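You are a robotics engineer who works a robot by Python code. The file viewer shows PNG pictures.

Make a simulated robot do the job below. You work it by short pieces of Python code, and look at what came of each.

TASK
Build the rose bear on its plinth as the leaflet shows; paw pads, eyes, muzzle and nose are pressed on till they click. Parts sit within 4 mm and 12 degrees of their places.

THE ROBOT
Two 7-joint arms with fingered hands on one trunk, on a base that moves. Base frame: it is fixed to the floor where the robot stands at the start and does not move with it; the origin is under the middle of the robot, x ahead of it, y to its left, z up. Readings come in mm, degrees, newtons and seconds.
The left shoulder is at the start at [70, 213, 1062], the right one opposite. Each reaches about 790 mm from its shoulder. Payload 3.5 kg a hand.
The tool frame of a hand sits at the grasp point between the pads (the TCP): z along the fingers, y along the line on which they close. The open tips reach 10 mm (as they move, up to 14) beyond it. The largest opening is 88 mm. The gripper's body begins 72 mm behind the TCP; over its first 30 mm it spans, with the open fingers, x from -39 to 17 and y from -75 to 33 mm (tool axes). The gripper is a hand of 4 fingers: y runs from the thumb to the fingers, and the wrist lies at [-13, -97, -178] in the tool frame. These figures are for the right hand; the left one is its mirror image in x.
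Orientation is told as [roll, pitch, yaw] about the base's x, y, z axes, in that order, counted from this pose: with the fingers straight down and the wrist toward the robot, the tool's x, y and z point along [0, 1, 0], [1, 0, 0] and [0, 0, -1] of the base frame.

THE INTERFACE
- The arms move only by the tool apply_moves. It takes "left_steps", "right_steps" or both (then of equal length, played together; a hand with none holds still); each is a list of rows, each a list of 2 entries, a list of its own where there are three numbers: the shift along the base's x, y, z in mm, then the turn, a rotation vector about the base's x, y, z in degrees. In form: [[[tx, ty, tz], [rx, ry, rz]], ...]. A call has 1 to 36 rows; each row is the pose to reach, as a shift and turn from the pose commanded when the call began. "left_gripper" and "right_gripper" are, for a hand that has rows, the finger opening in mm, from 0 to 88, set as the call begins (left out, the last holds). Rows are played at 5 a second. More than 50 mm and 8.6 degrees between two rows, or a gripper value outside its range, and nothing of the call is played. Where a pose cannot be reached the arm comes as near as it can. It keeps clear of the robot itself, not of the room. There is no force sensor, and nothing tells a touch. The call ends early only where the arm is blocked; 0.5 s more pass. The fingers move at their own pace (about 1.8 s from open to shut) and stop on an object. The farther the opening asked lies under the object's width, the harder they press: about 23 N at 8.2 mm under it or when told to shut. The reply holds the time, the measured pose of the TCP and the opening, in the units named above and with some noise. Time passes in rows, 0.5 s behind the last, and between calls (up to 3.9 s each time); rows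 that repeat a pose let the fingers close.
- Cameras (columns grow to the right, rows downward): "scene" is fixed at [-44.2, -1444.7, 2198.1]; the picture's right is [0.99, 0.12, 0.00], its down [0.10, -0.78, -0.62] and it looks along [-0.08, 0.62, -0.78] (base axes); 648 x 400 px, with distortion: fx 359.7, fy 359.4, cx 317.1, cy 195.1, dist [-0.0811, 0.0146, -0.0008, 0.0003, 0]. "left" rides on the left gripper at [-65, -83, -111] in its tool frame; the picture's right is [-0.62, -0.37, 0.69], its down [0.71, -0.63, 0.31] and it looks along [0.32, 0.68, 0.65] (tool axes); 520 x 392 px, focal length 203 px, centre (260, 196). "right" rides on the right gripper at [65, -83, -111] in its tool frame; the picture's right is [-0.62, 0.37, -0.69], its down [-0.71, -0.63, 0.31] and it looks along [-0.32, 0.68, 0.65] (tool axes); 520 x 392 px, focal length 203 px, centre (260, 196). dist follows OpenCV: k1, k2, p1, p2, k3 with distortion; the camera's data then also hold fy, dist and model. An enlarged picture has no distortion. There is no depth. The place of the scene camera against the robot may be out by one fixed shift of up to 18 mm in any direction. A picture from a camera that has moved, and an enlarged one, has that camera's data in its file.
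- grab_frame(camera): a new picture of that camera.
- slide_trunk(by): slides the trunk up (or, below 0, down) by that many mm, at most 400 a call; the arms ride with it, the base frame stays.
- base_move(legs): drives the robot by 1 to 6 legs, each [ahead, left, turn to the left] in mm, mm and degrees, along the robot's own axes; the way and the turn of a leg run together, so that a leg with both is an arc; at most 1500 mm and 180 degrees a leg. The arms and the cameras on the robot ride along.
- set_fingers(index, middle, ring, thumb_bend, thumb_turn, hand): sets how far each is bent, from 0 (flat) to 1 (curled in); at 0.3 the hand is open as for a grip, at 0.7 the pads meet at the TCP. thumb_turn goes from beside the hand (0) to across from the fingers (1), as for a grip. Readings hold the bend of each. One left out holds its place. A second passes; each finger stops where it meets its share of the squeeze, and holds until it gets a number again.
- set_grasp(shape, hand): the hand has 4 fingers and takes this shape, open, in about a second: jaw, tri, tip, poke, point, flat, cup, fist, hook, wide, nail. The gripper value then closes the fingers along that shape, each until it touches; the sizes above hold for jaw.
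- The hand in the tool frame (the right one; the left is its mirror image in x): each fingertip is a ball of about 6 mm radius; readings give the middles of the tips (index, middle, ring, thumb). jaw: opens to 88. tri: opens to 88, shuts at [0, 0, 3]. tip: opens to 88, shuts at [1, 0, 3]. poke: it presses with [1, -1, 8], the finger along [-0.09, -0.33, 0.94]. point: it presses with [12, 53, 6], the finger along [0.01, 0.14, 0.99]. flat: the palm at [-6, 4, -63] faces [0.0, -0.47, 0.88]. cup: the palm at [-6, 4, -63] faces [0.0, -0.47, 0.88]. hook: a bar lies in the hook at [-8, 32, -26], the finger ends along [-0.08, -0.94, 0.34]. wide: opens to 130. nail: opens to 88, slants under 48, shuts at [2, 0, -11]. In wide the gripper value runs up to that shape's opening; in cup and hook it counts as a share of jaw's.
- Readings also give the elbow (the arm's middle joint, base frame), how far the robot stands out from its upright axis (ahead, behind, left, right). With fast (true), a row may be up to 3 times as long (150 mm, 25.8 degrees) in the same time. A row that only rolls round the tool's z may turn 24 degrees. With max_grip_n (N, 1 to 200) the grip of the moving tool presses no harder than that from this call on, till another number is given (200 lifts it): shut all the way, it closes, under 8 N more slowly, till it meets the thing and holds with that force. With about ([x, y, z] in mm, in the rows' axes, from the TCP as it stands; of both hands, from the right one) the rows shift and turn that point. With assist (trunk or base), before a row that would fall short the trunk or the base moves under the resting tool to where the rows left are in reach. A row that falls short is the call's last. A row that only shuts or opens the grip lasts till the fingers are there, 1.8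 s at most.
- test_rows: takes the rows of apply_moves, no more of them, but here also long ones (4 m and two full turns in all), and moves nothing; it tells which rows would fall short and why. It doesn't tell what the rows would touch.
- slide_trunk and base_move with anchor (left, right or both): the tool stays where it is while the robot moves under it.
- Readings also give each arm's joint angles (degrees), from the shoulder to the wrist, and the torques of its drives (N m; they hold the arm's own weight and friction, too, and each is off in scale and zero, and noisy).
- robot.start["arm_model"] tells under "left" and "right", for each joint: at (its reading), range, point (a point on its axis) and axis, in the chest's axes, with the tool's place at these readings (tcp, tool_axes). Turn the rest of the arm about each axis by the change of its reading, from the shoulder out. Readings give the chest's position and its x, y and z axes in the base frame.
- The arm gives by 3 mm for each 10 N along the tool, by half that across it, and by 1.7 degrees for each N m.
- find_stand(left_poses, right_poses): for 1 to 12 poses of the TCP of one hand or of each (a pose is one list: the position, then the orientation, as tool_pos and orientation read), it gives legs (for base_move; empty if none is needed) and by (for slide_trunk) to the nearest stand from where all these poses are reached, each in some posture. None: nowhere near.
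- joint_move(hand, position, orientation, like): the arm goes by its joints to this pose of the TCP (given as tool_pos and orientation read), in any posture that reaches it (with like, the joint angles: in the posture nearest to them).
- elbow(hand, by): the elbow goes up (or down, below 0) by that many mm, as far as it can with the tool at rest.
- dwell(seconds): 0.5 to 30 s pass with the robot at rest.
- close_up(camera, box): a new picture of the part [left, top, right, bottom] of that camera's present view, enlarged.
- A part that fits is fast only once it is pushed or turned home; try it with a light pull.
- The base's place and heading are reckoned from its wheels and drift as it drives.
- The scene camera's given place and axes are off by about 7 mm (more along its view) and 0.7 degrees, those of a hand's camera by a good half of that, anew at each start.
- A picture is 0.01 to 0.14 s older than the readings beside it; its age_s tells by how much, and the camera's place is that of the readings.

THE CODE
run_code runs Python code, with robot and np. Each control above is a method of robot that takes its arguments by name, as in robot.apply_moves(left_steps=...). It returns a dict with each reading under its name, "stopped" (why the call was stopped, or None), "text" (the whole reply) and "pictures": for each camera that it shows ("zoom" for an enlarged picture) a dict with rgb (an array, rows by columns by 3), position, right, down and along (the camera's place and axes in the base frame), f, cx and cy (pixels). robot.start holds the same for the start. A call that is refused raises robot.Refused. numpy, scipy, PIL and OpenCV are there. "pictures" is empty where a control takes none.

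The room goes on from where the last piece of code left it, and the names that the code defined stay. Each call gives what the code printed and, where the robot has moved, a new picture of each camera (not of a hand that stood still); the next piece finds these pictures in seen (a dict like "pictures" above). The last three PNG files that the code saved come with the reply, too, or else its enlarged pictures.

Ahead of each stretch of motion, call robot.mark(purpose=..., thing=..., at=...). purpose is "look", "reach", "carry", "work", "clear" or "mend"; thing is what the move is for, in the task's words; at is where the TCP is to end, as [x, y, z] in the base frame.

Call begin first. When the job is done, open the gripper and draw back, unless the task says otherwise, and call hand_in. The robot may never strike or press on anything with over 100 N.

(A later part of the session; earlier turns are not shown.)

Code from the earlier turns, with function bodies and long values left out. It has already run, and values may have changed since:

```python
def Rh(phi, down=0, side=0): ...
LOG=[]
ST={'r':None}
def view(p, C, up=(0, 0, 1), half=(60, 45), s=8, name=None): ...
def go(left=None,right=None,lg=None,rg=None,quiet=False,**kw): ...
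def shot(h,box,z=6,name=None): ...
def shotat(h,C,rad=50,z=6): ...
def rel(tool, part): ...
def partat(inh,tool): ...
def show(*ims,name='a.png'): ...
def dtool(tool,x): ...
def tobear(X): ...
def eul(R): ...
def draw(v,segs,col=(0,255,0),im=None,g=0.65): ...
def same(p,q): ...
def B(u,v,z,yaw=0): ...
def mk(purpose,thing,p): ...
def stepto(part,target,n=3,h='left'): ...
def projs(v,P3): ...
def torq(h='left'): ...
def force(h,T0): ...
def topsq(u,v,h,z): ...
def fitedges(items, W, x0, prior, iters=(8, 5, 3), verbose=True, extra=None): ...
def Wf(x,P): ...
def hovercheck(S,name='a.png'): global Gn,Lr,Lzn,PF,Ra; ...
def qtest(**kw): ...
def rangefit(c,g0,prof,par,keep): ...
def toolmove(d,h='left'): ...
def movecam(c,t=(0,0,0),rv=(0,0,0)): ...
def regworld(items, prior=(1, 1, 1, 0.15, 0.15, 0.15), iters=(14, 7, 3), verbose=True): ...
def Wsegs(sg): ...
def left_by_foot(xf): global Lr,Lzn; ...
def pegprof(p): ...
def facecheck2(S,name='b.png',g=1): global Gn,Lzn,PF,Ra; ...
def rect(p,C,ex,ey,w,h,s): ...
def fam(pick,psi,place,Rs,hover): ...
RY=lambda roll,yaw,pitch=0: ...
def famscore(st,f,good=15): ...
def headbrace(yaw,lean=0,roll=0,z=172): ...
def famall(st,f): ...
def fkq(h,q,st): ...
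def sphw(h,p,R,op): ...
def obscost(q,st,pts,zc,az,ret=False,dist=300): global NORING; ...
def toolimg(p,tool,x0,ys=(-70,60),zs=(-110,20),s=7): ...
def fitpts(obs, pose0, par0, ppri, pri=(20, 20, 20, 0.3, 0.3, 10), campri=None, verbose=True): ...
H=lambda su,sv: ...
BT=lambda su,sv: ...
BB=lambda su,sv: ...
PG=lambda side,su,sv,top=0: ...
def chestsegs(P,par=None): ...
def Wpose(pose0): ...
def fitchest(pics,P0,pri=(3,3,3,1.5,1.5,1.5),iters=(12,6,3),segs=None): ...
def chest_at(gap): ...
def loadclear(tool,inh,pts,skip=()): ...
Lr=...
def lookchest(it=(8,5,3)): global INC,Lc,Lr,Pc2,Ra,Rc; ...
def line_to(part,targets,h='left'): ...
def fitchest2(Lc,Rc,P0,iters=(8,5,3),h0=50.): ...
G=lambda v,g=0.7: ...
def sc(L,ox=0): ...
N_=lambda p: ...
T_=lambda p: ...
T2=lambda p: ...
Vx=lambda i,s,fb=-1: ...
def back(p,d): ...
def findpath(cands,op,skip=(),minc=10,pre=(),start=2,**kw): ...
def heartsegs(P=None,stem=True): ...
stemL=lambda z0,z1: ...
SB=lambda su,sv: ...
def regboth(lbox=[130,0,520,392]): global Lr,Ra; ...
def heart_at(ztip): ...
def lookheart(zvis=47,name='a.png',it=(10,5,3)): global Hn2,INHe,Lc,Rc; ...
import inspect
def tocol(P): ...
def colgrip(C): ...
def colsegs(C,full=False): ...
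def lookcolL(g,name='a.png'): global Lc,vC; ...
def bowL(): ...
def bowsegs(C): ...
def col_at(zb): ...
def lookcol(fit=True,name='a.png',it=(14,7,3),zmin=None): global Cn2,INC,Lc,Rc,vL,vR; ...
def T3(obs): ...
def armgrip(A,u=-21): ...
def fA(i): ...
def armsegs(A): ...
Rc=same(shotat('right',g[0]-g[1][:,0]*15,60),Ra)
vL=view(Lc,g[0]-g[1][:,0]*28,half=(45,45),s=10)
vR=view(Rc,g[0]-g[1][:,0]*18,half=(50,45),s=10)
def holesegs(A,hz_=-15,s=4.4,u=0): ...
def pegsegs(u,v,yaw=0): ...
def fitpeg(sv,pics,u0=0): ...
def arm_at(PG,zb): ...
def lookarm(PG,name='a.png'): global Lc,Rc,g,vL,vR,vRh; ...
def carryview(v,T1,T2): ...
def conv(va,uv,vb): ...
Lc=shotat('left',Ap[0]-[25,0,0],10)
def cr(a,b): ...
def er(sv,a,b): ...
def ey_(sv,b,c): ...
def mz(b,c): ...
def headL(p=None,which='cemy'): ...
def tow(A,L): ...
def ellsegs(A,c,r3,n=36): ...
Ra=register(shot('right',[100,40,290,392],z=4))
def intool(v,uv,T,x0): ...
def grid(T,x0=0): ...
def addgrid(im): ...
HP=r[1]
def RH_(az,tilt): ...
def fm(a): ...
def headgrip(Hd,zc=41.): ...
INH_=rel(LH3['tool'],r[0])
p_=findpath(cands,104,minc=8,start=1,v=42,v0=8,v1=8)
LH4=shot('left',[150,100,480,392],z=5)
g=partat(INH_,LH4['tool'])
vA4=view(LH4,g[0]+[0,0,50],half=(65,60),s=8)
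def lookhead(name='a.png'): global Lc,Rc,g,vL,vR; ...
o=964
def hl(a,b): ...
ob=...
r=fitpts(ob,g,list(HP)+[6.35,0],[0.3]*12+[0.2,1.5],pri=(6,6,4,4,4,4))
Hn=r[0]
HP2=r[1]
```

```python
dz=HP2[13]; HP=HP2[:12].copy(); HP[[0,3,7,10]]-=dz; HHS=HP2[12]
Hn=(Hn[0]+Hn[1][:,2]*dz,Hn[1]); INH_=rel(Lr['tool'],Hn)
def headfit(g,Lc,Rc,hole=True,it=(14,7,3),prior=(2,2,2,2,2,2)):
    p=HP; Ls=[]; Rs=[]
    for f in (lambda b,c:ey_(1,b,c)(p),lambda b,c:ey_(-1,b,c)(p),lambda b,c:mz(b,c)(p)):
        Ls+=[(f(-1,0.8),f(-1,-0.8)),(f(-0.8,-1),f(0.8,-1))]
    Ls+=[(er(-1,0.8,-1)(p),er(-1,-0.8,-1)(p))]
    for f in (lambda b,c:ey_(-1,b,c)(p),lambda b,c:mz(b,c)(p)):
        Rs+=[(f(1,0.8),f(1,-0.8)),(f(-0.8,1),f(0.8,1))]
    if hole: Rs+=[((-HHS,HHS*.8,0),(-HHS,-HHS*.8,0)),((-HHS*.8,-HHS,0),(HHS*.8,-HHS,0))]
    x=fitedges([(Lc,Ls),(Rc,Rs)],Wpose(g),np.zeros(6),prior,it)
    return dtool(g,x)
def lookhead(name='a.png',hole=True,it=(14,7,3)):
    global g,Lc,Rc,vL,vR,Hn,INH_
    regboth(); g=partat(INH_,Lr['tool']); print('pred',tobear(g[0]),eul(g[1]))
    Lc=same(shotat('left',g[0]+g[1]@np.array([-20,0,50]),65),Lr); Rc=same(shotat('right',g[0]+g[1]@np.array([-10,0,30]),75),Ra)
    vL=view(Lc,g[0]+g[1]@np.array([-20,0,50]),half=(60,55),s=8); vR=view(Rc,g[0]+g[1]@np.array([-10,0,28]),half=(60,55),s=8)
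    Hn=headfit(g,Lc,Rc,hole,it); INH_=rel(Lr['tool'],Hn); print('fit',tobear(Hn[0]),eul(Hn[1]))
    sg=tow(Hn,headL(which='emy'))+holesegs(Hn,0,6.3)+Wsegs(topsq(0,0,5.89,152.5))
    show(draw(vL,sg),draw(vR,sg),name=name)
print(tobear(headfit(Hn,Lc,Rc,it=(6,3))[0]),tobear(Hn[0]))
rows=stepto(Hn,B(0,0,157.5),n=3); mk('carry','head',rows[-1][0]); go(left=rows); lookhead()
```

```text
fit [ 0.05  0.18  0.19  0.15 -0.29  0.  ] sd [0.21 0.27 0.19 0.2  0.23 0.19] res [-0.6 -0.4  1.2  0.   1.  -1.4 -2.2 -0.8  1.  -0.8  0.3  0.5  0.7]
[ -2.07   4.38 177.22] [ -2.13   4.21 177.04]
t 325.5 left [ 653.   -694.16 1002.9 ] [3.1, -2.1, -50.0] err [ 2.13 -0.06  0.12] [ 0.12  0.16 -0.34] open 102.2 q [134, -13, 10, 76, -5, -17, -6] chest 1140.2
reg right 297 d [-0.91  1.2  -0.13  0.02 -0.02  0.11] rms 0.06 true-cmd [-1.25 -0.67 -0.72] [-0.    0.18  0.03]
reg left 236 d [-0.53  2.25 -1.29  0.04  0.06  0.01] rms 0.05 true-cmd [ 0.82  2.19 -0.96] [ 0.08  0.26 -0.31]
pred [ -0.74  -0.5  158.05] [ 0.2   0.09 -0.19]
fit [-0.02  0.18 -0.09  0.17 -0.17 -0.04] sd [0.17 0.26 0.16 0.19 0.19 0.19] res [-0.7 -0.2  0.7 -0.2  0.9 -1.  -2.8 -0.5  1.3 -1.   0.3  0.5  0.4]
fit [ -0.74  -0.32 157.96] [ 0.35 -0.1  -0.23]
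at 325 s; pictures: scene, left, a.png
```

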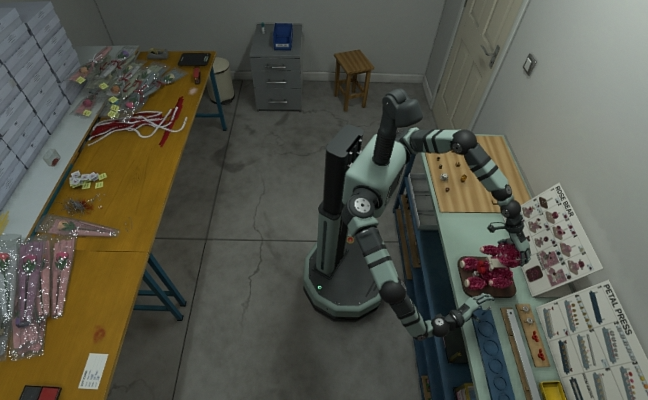

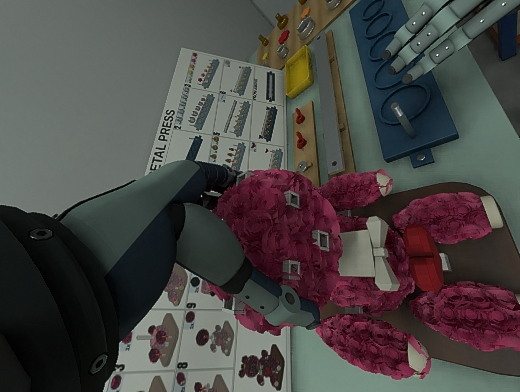

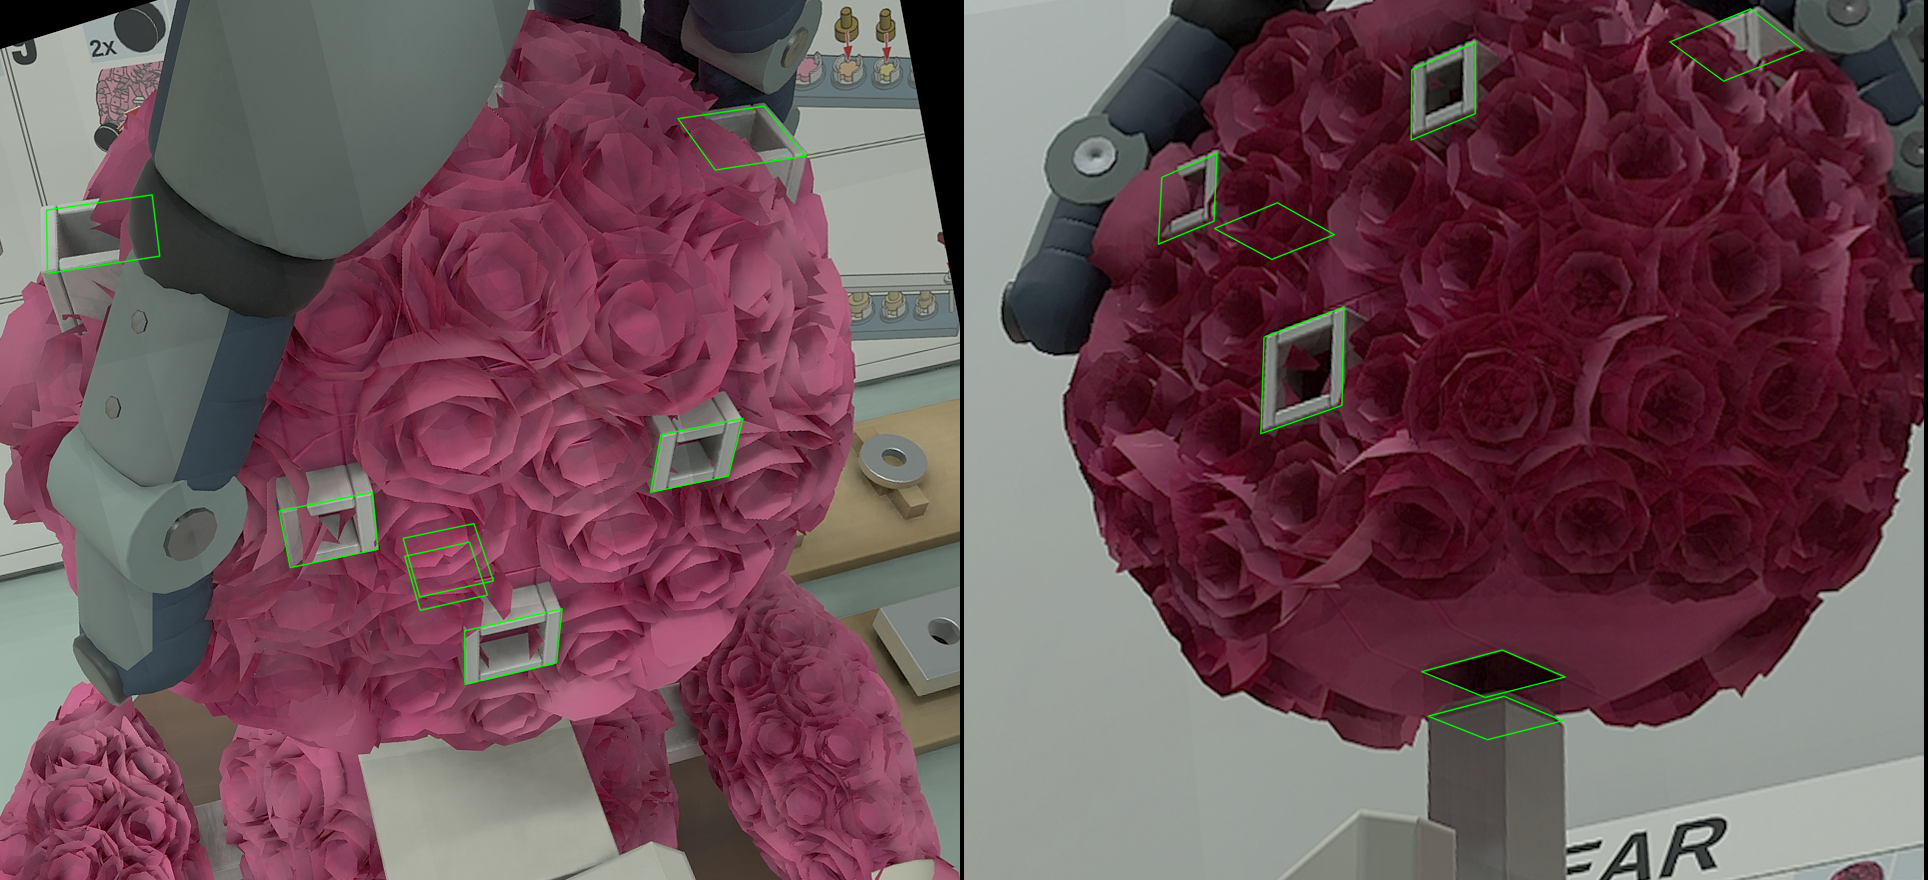

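```python
rows=line_to(Hn,[B(0,0,z) for z in (155.5,152.5,148,142,134,127,123.5)]); T0=torq('left')
mk('carry','head',rows[-1][0]); go(left=rows[:4]); print(force('left',T0)); lookhead(hole=False)
```

```text
t 326.6 left [ 652.9  -693.66  987.1 ] [3.0, -2.5, -49.5] err [ 1.22 -0.23  0.22] [ 0.11 -0.09 -0.08] open 103.0 q [133, -13, 10, 77, -5, -14, -6] chest 1140.2
[-2.   3.7  1.2]
reg right 297 d [-0.98  1.03 -0.18  0.03 -0.02  0.16] rms 0.06 true-cmd [-1.24 -0.95 -0.94] [0.01 0.2  0.03]
reg left 251 d [-0.69  1.99 -1.44 -0.03  0.15  0.01] rms 0.06 true-cmd [ 0.07  2.56 -1.01] [ 0.04  0.11 -0.05]
pred [ -0.61   0.41 141.96] [-0.05 -0.15  0.26]
fit [ 0.87  0.38  0.44  0.35 -0.72  0.32] sd [0.23 0.31 0.23 0.23 0.27 0.21] res [-0.6 -0.1  1.2 -0.2  1.3 -1.6 -1.3 -1.   0.7 -0.7 -0. ]
fit [  0.29   0.71 142.39] [ 0.23 -0.9   0.58]
at 327 s; pictures: scene, left, a.png
```

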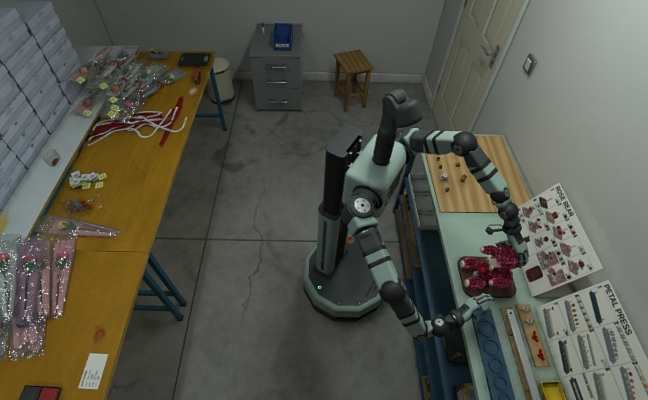

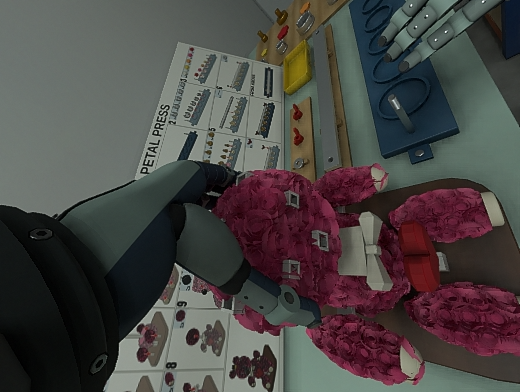

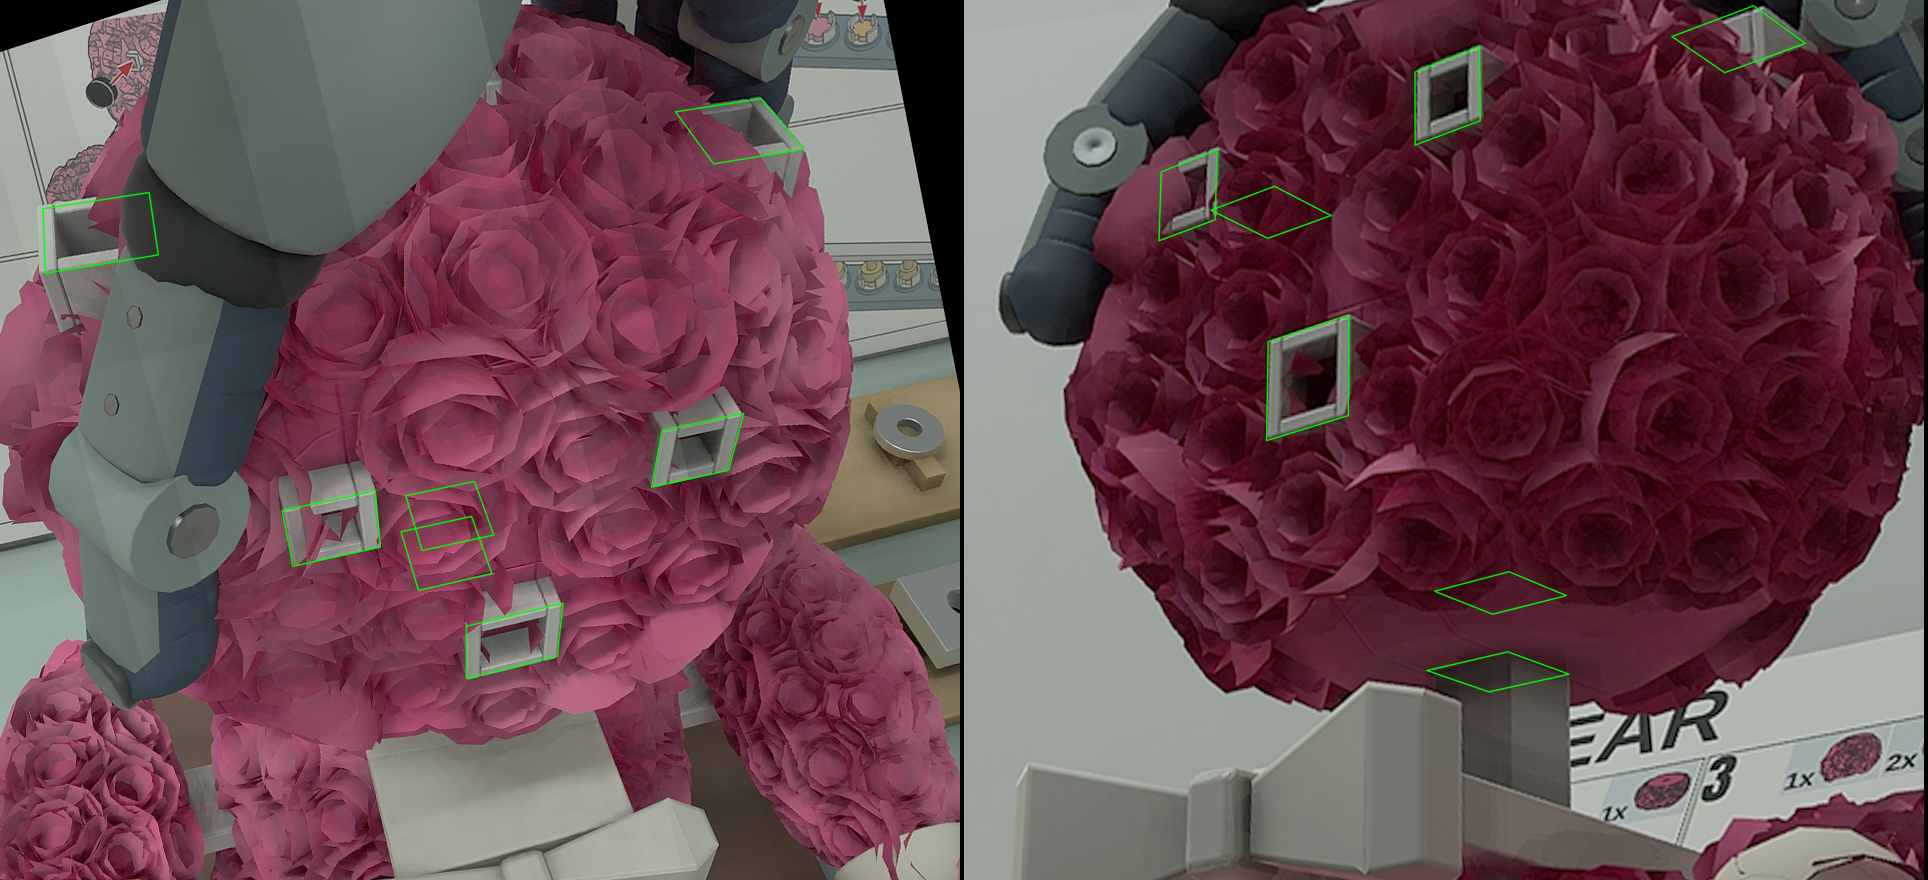

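```python
rows=line_to(Hn,[B(0.2,0.2,z) for z in (137,130,124,120.5,119.0)])
mk('carry','head',rows[-1][0]); go(left=rows); print(force('left',T0)); lookhead(hole=False)
```

```text
t 327.8 left [ 653.8  -693.26  963.9 ] [2.2, -2.1, -49.7] err [1.53 0.4  0.32] [ 0.21 -0.1   0.27] open 104.2 q [129, -13, 9, 76, -5, -13, -7] chest 1140.2
[-2.2  3.5  1.4]
reg right 294 d [-1.    1.03 -0.18  0.03 -0.03  0.1 ] rms 0.06 true-cmd [-1.41 -0.89 -0.69] [-0.    0.18  0.01]
reg left 232 d [-0.39  2.44 -0.39  0.08  0.15 -0.07] rms 0.05 true-cmd [0.47 2.79 0.06] [0.32 0.07 0.11]
pred [  0.64   0.63 120.13] [ 0.27 -0.06  0.16]
fit [-0.28  0.07  0.13 -0.21  0.53 -0.46] sd [0.24 0.31 0.22 0.23 0.27 0.2 ] res [-0.8 -0.2  1.5 -0.2  1.3 -2.  -0.9 -1.   0.7 -0.8 -0. ]
fit [  0.37   0.73 120.25] [ 0.11  0.49 -0.3 ]
at 328 s; pictures: scene, left, a.png
```

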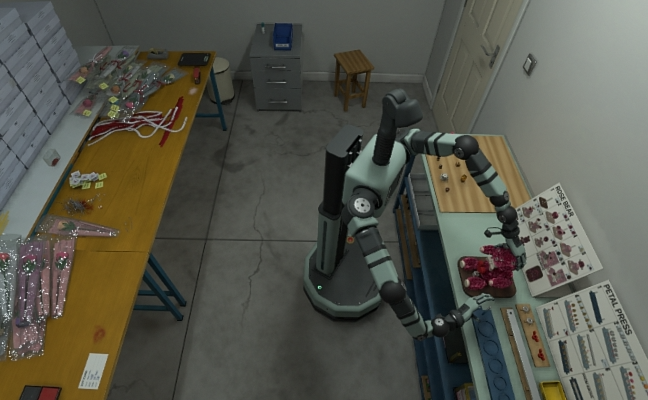

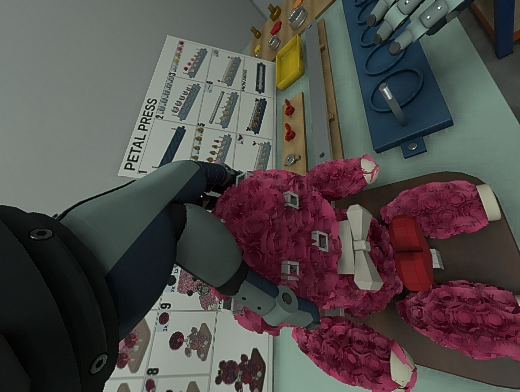

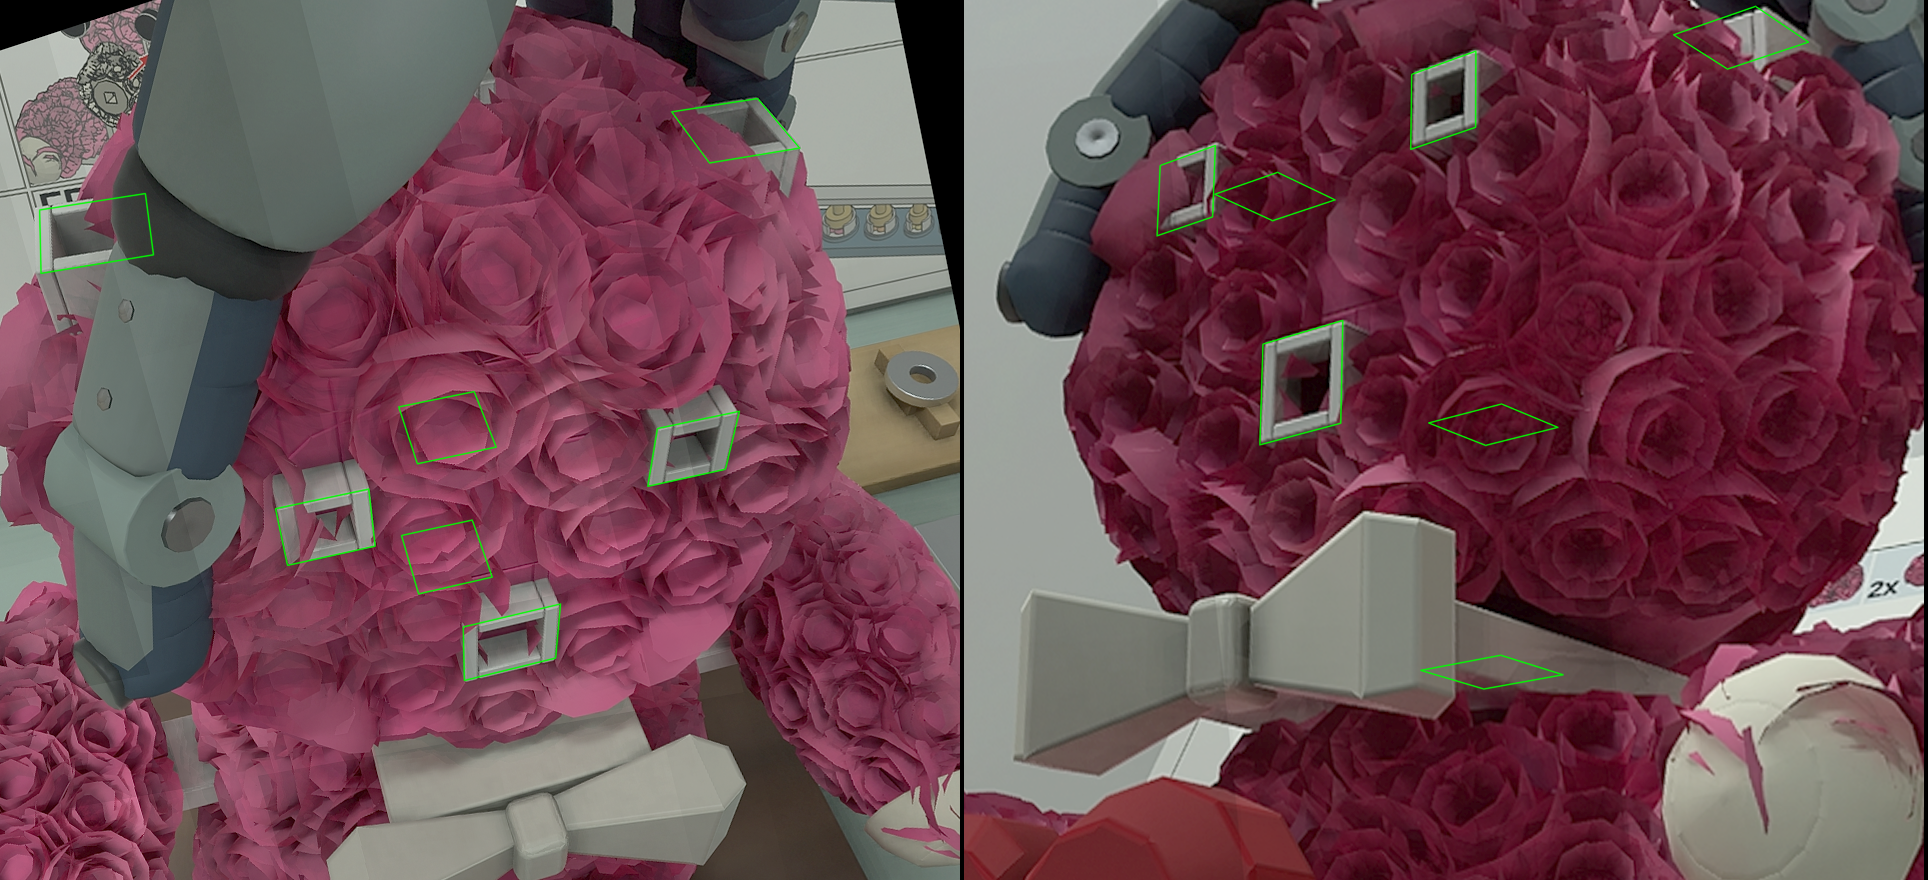

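```python
TG={'eye1':np.array([483.6,-9,803.]),'eye2':np.array([491,-68.5,803.]),'muzzle':np.array([505,-145,808.]),'nose':np.array([510,-226,805.])}
pics=[k for k,v in globals().items() if isinstance(v,dict) and 'rgb' in v and 'position' in v and 'f' in v and v['rgb'].shape[0]>500]
for k,P in TG.items():
    L=[]
    for nm in pics:
        p=globals()[nm]
        try:
            uv=projs(p,[P]); Hh,Ww=p['rgb'].shape[:2]; d=np.linalg.norm(P-np.array(p['position']))
            if 30<uv[0][0]<Ww-30 and 30<uv[0][1]<Hh-30 and (P-np.array(p['position']))@np.array(p['along'])>0 and d<520: L.append((nm,np.round(np.array(p['position'])-P).astype(int).tolist(),round(p['f']/d,1)))
        except Exception as e: pass
    print(k,L)
```

```text
eye1 [('L0', [-19, -4, 340], np.float64(2.4)), ('L0s', [-22, -4, 341], np.float64(2.4)), ('L0m', [-28, 0, 341], np.float64(2.4)), ('L26w', [51, -66, 185], np.float64(5.0)), ('L28w', [50, -60, 133], np.float64(6.6)), ('Lboard1', [-83, 8, 147], np.float64(7.2)), ('Lboard2', [-83, 8, 117], np.float64(8.4)), ('LB3', [-8, -71, 264], np.float64(4.4)), ('LB3r', [-8, -73, 264], np.float64(4.4)), ('LB5', [-46, 44, 179], np.float64(5.3)), ('LB6', [-21, 45, 134], np.float64(7.1)), ('LAfull', [34, 117, 133], np.float64(6.7))]
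eye2 [('L0', [-27, 56, 340], np.float64(2.4)), ('R0', [-209, -292, 356], np.float64(2.4)), ('RT0', [-209, -292, 356], np.float64(2.4)), ('L0s', [-30, 55, 341], np.float64(2.3)), ('R0s', [-215, -291, 355], np.float64(2.4)), ('L0m', [-35, 59, 341], np.float64(2.3)), ('R0m_', [-215, -289, 352], np.float64(2.4)), ('L26w', [44, -6, 185], np.float64(5.3)), ('Lboard1', [-90, 67, 147], np.float64(6.5)), ('Lboard2', [-91, 67, 117], np.float64(7.4)), ('LB3', [-16, -11, 264], np.float64(4.6)), ('LB3r', [-16, -14, 264], np.float64(4.6)), ('LB5', [-54, 103, 179], np.float64(4.7)), ('LB6', [-28, 105, 134], np.float64(5.9)), ('LAfull', [26, 176, 133], np.float64(5.5))]
muzzle [('R0', [-223, -215, 350], np.float64(2.6)), ('RT0', [-223, -215, 350], np.float64(2.6)), ('R0s', [-229, -214, 350], np.float64(2.6)), ('R0m_', [-229, -213, 347], np.float64(2.6)), ('LB3', [-30, 65, 259], np.float64(4.5)), ('LB3r', [-30, 63, 259], np.float64(4.5)), ('LB5', [-68, 180, 174], np.float64(3.9)), ('LB6', [-42, 181, 129], np.float64(4.5)), ('LAfull', [12, 253, 128], np.float64(4.3))]
nose [('R0', [-228, -134, 354], np.float64(2.7)), ('RT0', [-228, -134, 354], np.float64(2.7)), ('R0s', [-234, -133, 353], np.float64(2.7)), ('R0m_', [-234, -132, 350], np.float64(2.7)), ('LB3', [-35, 146, 262], np.float64(4.0)), ('LB3r', [-35, 144, 262], np.float64(4.0)), ('LB5', [-73, 261, 177], np.float64(3.1)), ('LB6', [-47, 262, 132], np.float64(3.4)), ('LAfull', [7, 334, 131], np.float64(3.4))]
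at 328 s; pictures: none, as the robot has not moved
```

```python
VE1=[view(globals()[nm],TG['eye1'],half=(18,18),s=18) for nm in ['Lboard2','LB6','LAfull']]
VE2=[view(globals()[nm],TG['eye2'],half=(18,18),s=18) for nm in ['Lboard2','LB6','LAfull']]
show(np.vstack([np.hstack([G(v) for v in VE1]),np.hstack([G(v) for v in VE2])]),name='a.png')
VM=[view(globals()[nm],TG['muzzle'],half=(30,27),s=10.8) for nm in ['LB3r','LAfull','R0m_']]
VN=[view(globals()[nm],TG['nose'],half=(18,18),s=18) for nm in ['LB3r','LAfull','R0m_']]
show(np.vstack([np.hstack([G(v) for v in VM]),np.hstack([G(v) for v in VN])]),name='b.png')
```

```text
at 328 s; pictures: a.png, b.png
```

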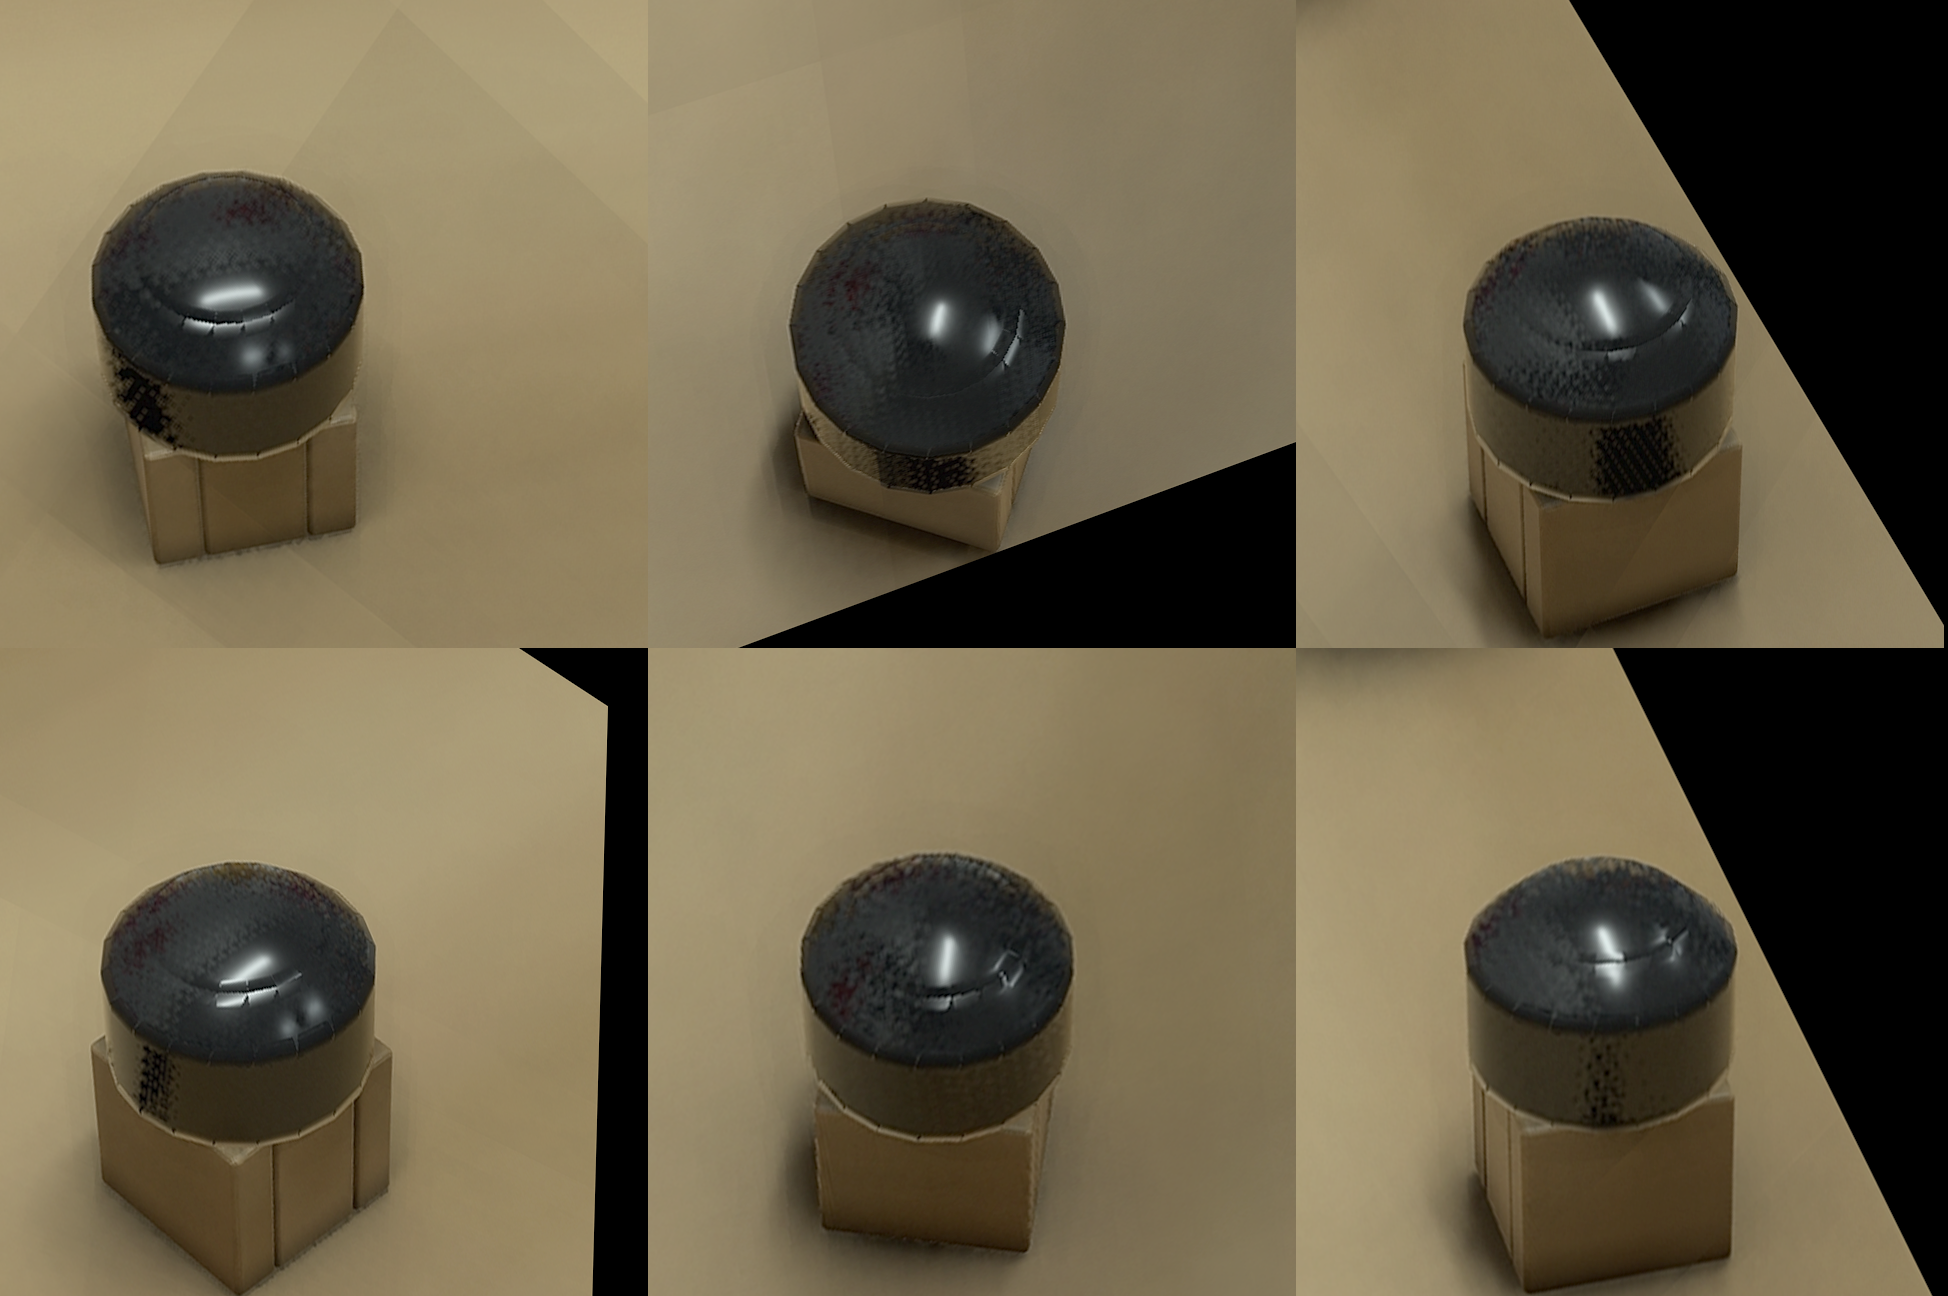

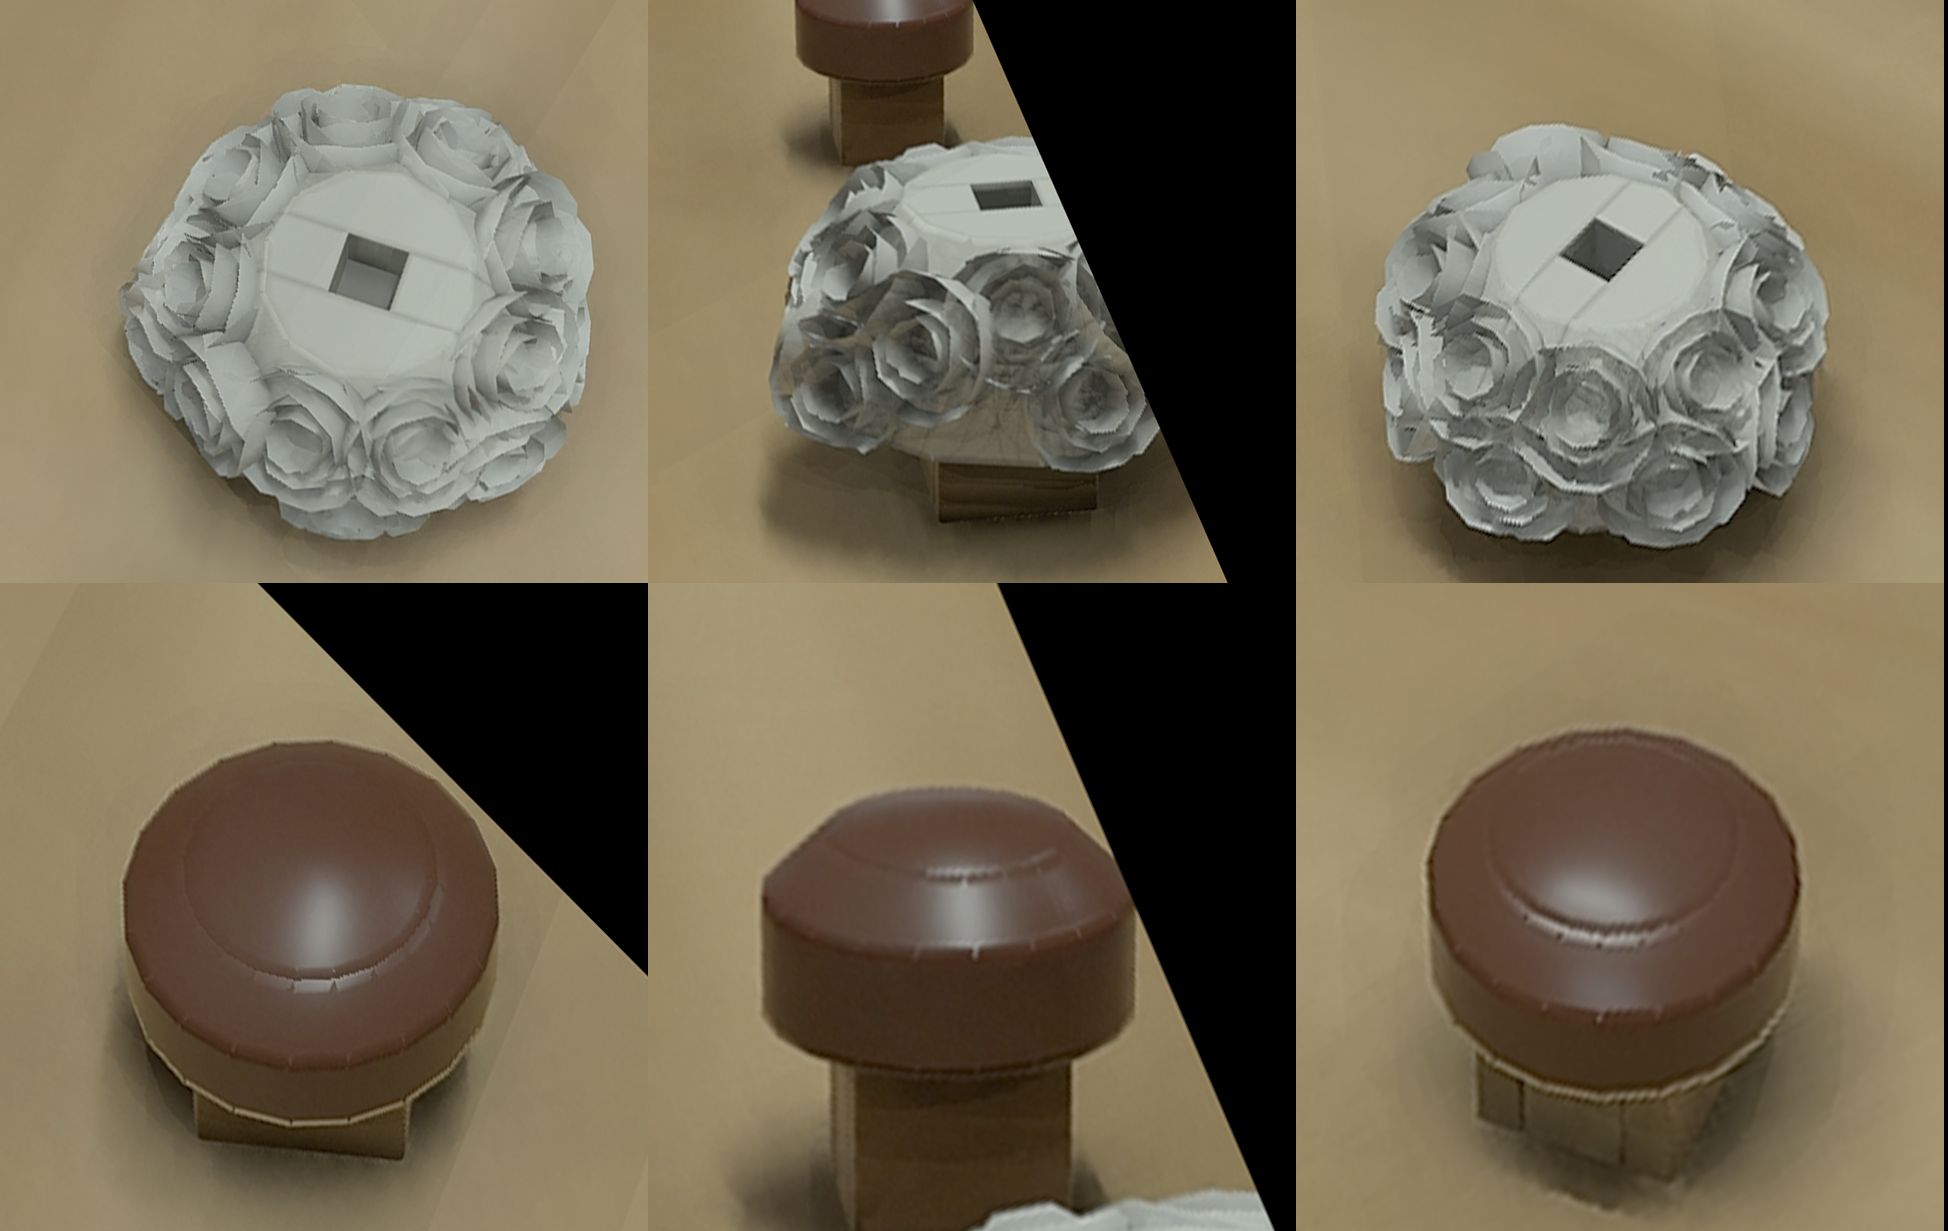

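```python
print(len(LOG),type(LOG[-1]), list(LOG[-1].keys())[:8] if isinstance(LOG[-1],dict) else LOG[-1])
for l in LOG:
    if isinstance(l,dict) and 120<l.get('time_s',0)<215:
        print(l['time_s'],l.get('left_tool_pos'),l.get('left_opening'),'|',l.get('right_shape'),l.get('right_opening'),l.get('right_tool_pos'),l.get('right_orientation'),l.get('right_fingertips',[0])[0])
print(headbrace(45)); print(np.round(B(0,0,0)[1].T@Rh(120,0),2))
```

```text
147 <class 'dict'> ['stopped', 'text', 'time_s', 'left_tool_pos', 'left_orientation', 'left_opening', 'left_shape', 'left_bend']
121.4 [842.0, -127.5, 956.2] 37.9 | jaw 87.7 [474.4, -1084.3, 954.9] [-63.2, -54.9, 79.6] [5.6, 48.8, 2.2]
123.6 [495.5, 99.2, 955.9] 37.9 | jaw 87.7 [515.1, -925.9, 953.5] [-63.2, -54.9, 101.8] [5.6, 48.8, 2.2]
124.5 [495.1, 99.3, 956.0] 81.9 | jaw 87.7 [514.8, -925.8, 953.7] [-63.2, -54.9, 101.8] [5.6, 48.8, 2.2]
126.5 [476.0, 146.1, 830.3] 50.6 | jaw 87.7 [522.8, -906.5, 912.5] [-60.5, -59.4, 105.8] [5.6, 48.8, 2.2]
127.6 [473.9, 144.4, 805.9] 50.6 | jaw 87.7 [522.3, -906.4, 912.7] [-60.4, -59.5, 105.8] [5.6, 48.8, 2.2]
129.5 [474.1, 144.3, 806.1] 21.9 | jaw 87.7 [522.3, -906.5, 912.6] [-60.4, -59.5, 105.8] [5.6, 48.8, 2.2]
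137.3 [479.2, -665.4, 817.2] 21.6 | jaw 87.7 [522.8, -909.4, 911.5] [-60.5, -59.7, 105.8] [5.6, 48.8, 2.2]
138.3 [505.1, -660.4, 816.5] 21.6 | jaw 87.7 [522.9, -909.4, 911.4] [-60.5, -59.7, 105.8] [5.6, 48.8, 2.2]
139.4 [514.8, -660.6, 816.5] 21.6 | jaw 87.7 [522.9, -909.4, 911.5] [-60.5, -59.7, 105.8] [5.6, 48.8, 2.2]
140.2 [518.7, -659.0, 816.4] 21.7 | jaw 87.7 [522.5, -909.5, 911.5] [-60.5, -59.7, 105.8] [5.6, 48.8, 2.2]
144.4 [520.0, -657.9, 816.4] 21.4 | jaw 87.7 [604.0, -749.6, 867.8] [0.0, -4.1, 57.2] [5.6, 48.8, 2.2]
145.1 [519.8, -657.6, 816.8] 21.2 | jaw 87.3 [604.9, -750.6, 862.9] [-0.4, -4.6, 57.4] [5.6, 48.8, 2.2]
146.1 [521.2, -658.3, 815.5] 21.1 | jaw 87.8 [605.6, -750.7, 861.5] [-0.3, -5.2, 57.4] [5.6, 48.8, 2.2]
146.9 [522.6, -658.2, 816.0] 21.5 | jaw 87.5 [605.2, -751.0, 862.8] [-0.5, -5.5, 57.4] [5.6, 48.8, 2.2]
148.0 [517.4, -656.1, 815.1] 21.4 | jaw 87.5 [606.6, -748.2, 862.3] [-0.6, -5.7, 57.4] [5.6, 48.8, 2.2]
149.5 [521.1, -657.2, 816.0] 21.4 | jaw 87.5 [606.2, -748.0, 862.4] [-0.5, -5.7, 57.5] [5.6, 48.8, 2.2]
151.2 [509.0, -657.0, 816.1] 33.2 | jaw 87.6 [606.7, -747.8, 862.4] [-0.6, -5.6, 57.5] [5.6, 48.8, 2.2]
154.1 [512.7, -657.4, 815.1] 0.0 | jaw 88.0 [606.3, -748.0, 862.5] [-0.6, -5.6, 57.5] [5.6, 48.8, 2.2]
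154.9 [515.0, -658.3, 815.8] 0.0 | jaw 88.0 [604.7, -749.9, 861.2] [-0.6, -5.6, 57.4] [5.6, 48.8, 2.2]
156.6 [523.0, -656.6, 816.1] 34.1 | jaw 87.8 [606.1, -748.9, 861.5] [-0.6, -5.5, 57.6] [5.6, 48.8, 2.2]
158.1 [522.7, -656.6, 816.0] 25.4 | jaw 87.9 [606.1, -748.9, 861.5] [-0.6, -5.7, 57.6] [5.6, 48.8, 2.2]
159.0 [518.4, -655.2, 817.2] 25.1 | jaw 87.6 [606.3, -749.2, 861.7] [-0.6, -5.7, 57.4] [5.6, 48.8, 2.2]
160.4 [510.2, -656.7, 817.1] 25.2 | jaw 87.6 [606.6, -748.8, 861.3] [-0.8, -6.1, 57.6] [5.6, 48.8, 2.2]
161.5 [521.4, -654.7, 816.0] 25.2 | jaw 87.5 [606.5, -748.7, 861.0] [-0.8, -6.1, 57.7] [5.6, 48.8, 2.2]
163.5 [510.1, -655.7, 815.8] 30.5 | jaw 87.9 [606.4, -748.9, 861.1] [-0.8, -6.1, 57.7] [5.6, 48.8, 2.2]
166.5 [517.4, -655.8, 815.9] 0.1 | jaw 88.0 [604.1, -750.9, 860.1] [-1.0, -5.9, 57.2] [3.9, 50.1, 2.1]
167.6 [513.0, -655.8, 815.9] 0.1 | jaw 87.6 [606.0, -749.5, 861.5] [-0.9, -6.3, 57.0] [3.9, 50.1, 2.1]
169.3 [512.6, -655.9, 816.0] 31.2 | jaw 87.8 [604.9, -747.6, 861.2] [-0.9, -6.1, 57.3] [3.9, 50.1, 2.1]
170.3 [524.7, -655.2, 816.8] 34.8 | jaw 87.8 [604.6, -747.6, 861.2] [-0.9, -6.1, 57.5] [3.9, 50.1, 2.1]
171.5 [524.5, -655.1, 816.9] 26.7 | jaw 88.0 [604.6, -747.8, 861.1] [-0.9, -6.2, 57.4] [3.9, 50.1, 2.1]
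172.3 [522.0, -655.8, 817.3] 25.9 | jaw 88.0 [604.6, -748.1, 860.9] [-0.9, -6.2, 57.4] [3.9, 50.1, 2.1]
174.1 [526.5, -654.6, 815.7] 29.9 | jaw 87.2 [604.8, -748.6, 861.6] [-0.8, -6.2, 57.5] [3.9, 50.1, 2.1]
175.4 [526.1, -654.4, 815.8] 25.0 | jaw 87.9 [604.6, -748.1, 860.9] [-0.9, -6.2, 57.3] [3.9, 50.1, 2.1]
176.3 [525.1, -653.6, 817.0] 25.0 | jaw 88.0 [604.8, -748.0, 861.2] [-0.9, -6.2, 57.4] [3.9, 50.1, 2.1]
183.7 [484.0, 74.5, 836.6] 48.4 | jaw 87.5 [604.4, -747.6, 860.8] [-0.9, -6.0, 57.4] [3.9, 50.1, 2.1]
184.9 [482.3, 76.5, 808.6] 37.8 | jaw 87.9 [605.4, -747.1, 862.3] [-0.9, -6.1, 57.4] [3.9, 50.1, 2.1]
186.0 [482.5, 75.2, 807.9] 26.3 | jaw 87.9 [605.4, -747.2, 862.3] [-0.9, -6.1, 57.4] [3.9, 50.1, 2.1]
192.6 [519.5, -745.9, 815.7] 22.8 | jaw 87.9 [604.4, -749.5, 860.7] [-0.8, -6.2, 57.6] [3.9, 50.1, 2.1]
193.8 [530.0, -742.8, 816.2] 22.9 | jaw 87.6 [604.4, -749.4, 860.4] [-0.8, -6.0, 57.5] [3.9, 50.1, 2.1]
194.8 [534.2, -744.6, 816.6] 23.4 | jaw 88.1 [603.7, -749.1, 861.1] [-0.9, -6.3, 57.4] [3.9, 50.1, 2.1]
195.7 [533.0, -742.6, 816.3] 22.8 | jaw 87.8 [606.2, -746.9, 861.0] [-0.7, -6.3, 57.5] [3.9, 50.1, 2.1]
197.5 [532.7, -743.0, 816.7] 22.8 | jaw 88.0 [605.9, -747.3, 860.8] [-0.7, -6.2, 57.5] [3.9, 50.1, 2.1]
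199.1 [519.8, -744.6, 815.8] 33.7 | jaw 88.0 [605.7, -747.3, 860.8] [-0.7, -6.2, 57.5] [3.9, 50.1, 2.1]
202.4 [525.4, -745.0, 816.6] 0.0 | jaw 88.1 [601.7, -749.0, 861.1] [-0.9, -6.1, 57.4] [3.9, 50.1, 2.1]
203.5 [524.0, -740.1, 816.4] 0.0 | jaw 88.1 [605.2, -748.6, 861.7] [-0.9, -6.3, 57.5] [3.9, 50.1, 2.1]
205.8 [534.7, -741.9, 815.7] 36.1 | jaw 88.1 [606.1, -748.8, 860.9] [-0.8, -6.2, 57.5] [3.9, 50.1, 2.1]
207.5 [534.3, -742.1, 815.7] 26.7 | jaw 88.1 [606.0, -748.9, 860.9] [-0.8, -6.2, 57.5] [3.9, 50.1, 2.1]
208.4 [531.3, -742.0, 817.7] 26.2 | jaw 87.5 [606.4, -748.9, 860.4] [-0.8, -6.1, 57.5] [3.9, 50.1, 2.1]
(array([ 649.65, -728.25,  957.48]), array([[-0.77,  0.64,  0.  ],
       [ 0.64,  0.77,  0.  ],
       [ 0.  ,  0.  , -1.  ]]))
[[-0.    0.    1.  ]
 [-0.5  -0.87  0.  ]
 [ 0.87 -0.5   0.  ]]
at 328 s; pictures: none, as the robot has not moved
```

```python
for l in LOG[-4:]:
    print([ (np.round(P,1).tolist(),round(float(np.hypot(P[0],P[1])),1)) for P in [INH_[1].T@(np.array(tp)-INH_[0]) for tp in l['left_fingertips']]])
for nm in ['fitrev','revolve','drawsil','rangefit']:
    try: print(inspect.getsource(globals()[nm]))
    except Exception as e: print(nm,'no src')
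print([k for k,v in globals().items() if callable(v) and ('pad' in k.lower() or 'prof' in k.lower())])
```

```text
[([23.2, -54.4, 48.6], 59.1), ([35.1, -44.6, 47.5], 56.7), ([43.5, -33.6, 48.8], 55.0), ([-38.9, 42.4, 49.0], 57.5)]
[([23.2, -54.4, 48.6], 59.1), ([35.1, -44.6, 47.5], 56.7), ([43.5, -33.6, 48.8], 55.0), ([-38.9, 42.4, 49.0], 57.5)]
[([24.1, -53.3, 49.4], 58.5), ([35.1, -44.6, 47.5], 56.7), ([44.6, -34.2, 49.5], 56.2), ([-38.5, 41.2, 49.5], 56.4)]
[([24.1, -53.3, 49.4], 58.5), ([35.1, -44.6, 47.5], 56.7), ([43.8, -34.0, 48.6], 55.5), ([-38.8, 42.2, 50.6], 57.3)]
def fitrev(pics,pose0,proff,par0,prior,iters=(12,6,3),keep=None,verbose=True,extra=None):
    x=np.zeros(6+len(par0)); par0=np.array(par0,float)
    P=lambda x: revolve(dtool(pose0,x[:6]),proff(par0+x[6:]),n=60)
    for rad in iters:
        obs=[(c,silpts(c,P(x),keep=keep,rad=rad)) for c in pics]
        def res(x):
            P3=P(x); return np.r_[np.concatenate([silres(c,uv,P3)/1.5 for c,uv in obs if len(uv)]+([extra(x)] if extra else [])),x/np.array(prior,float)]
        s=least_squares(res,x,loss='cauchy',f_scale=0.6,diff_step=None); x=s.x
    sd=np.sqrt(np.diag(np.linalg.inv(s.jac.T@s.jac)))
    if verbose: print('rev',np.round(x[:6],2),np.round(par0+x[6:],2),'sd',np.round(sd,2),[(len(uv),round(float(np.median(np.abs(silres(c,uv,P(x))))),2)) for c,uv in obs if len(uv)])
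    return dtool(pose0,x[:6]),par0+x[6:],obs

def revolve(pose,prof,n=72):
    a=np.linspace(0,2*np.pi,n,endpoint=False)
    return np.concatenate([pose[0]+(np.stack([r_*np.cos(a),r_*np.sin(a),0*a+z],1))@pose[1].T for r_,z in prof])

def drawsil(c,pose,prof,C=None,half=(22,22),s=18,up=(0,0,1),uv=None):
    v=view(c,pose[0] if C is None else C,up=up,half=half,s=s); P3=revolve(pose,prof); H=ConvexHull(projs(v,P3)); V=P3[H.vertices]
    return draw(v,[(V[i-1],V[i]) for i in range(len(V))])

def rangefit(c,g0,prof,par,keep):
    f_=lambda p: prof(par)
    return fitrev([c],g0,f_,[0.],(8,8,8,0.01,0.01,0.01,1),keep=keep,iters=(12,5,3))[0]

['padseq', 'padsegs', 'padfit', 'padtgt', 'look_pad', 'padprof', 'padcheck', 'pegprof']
at 328 s; pictures: none, as the robot has not moved
```

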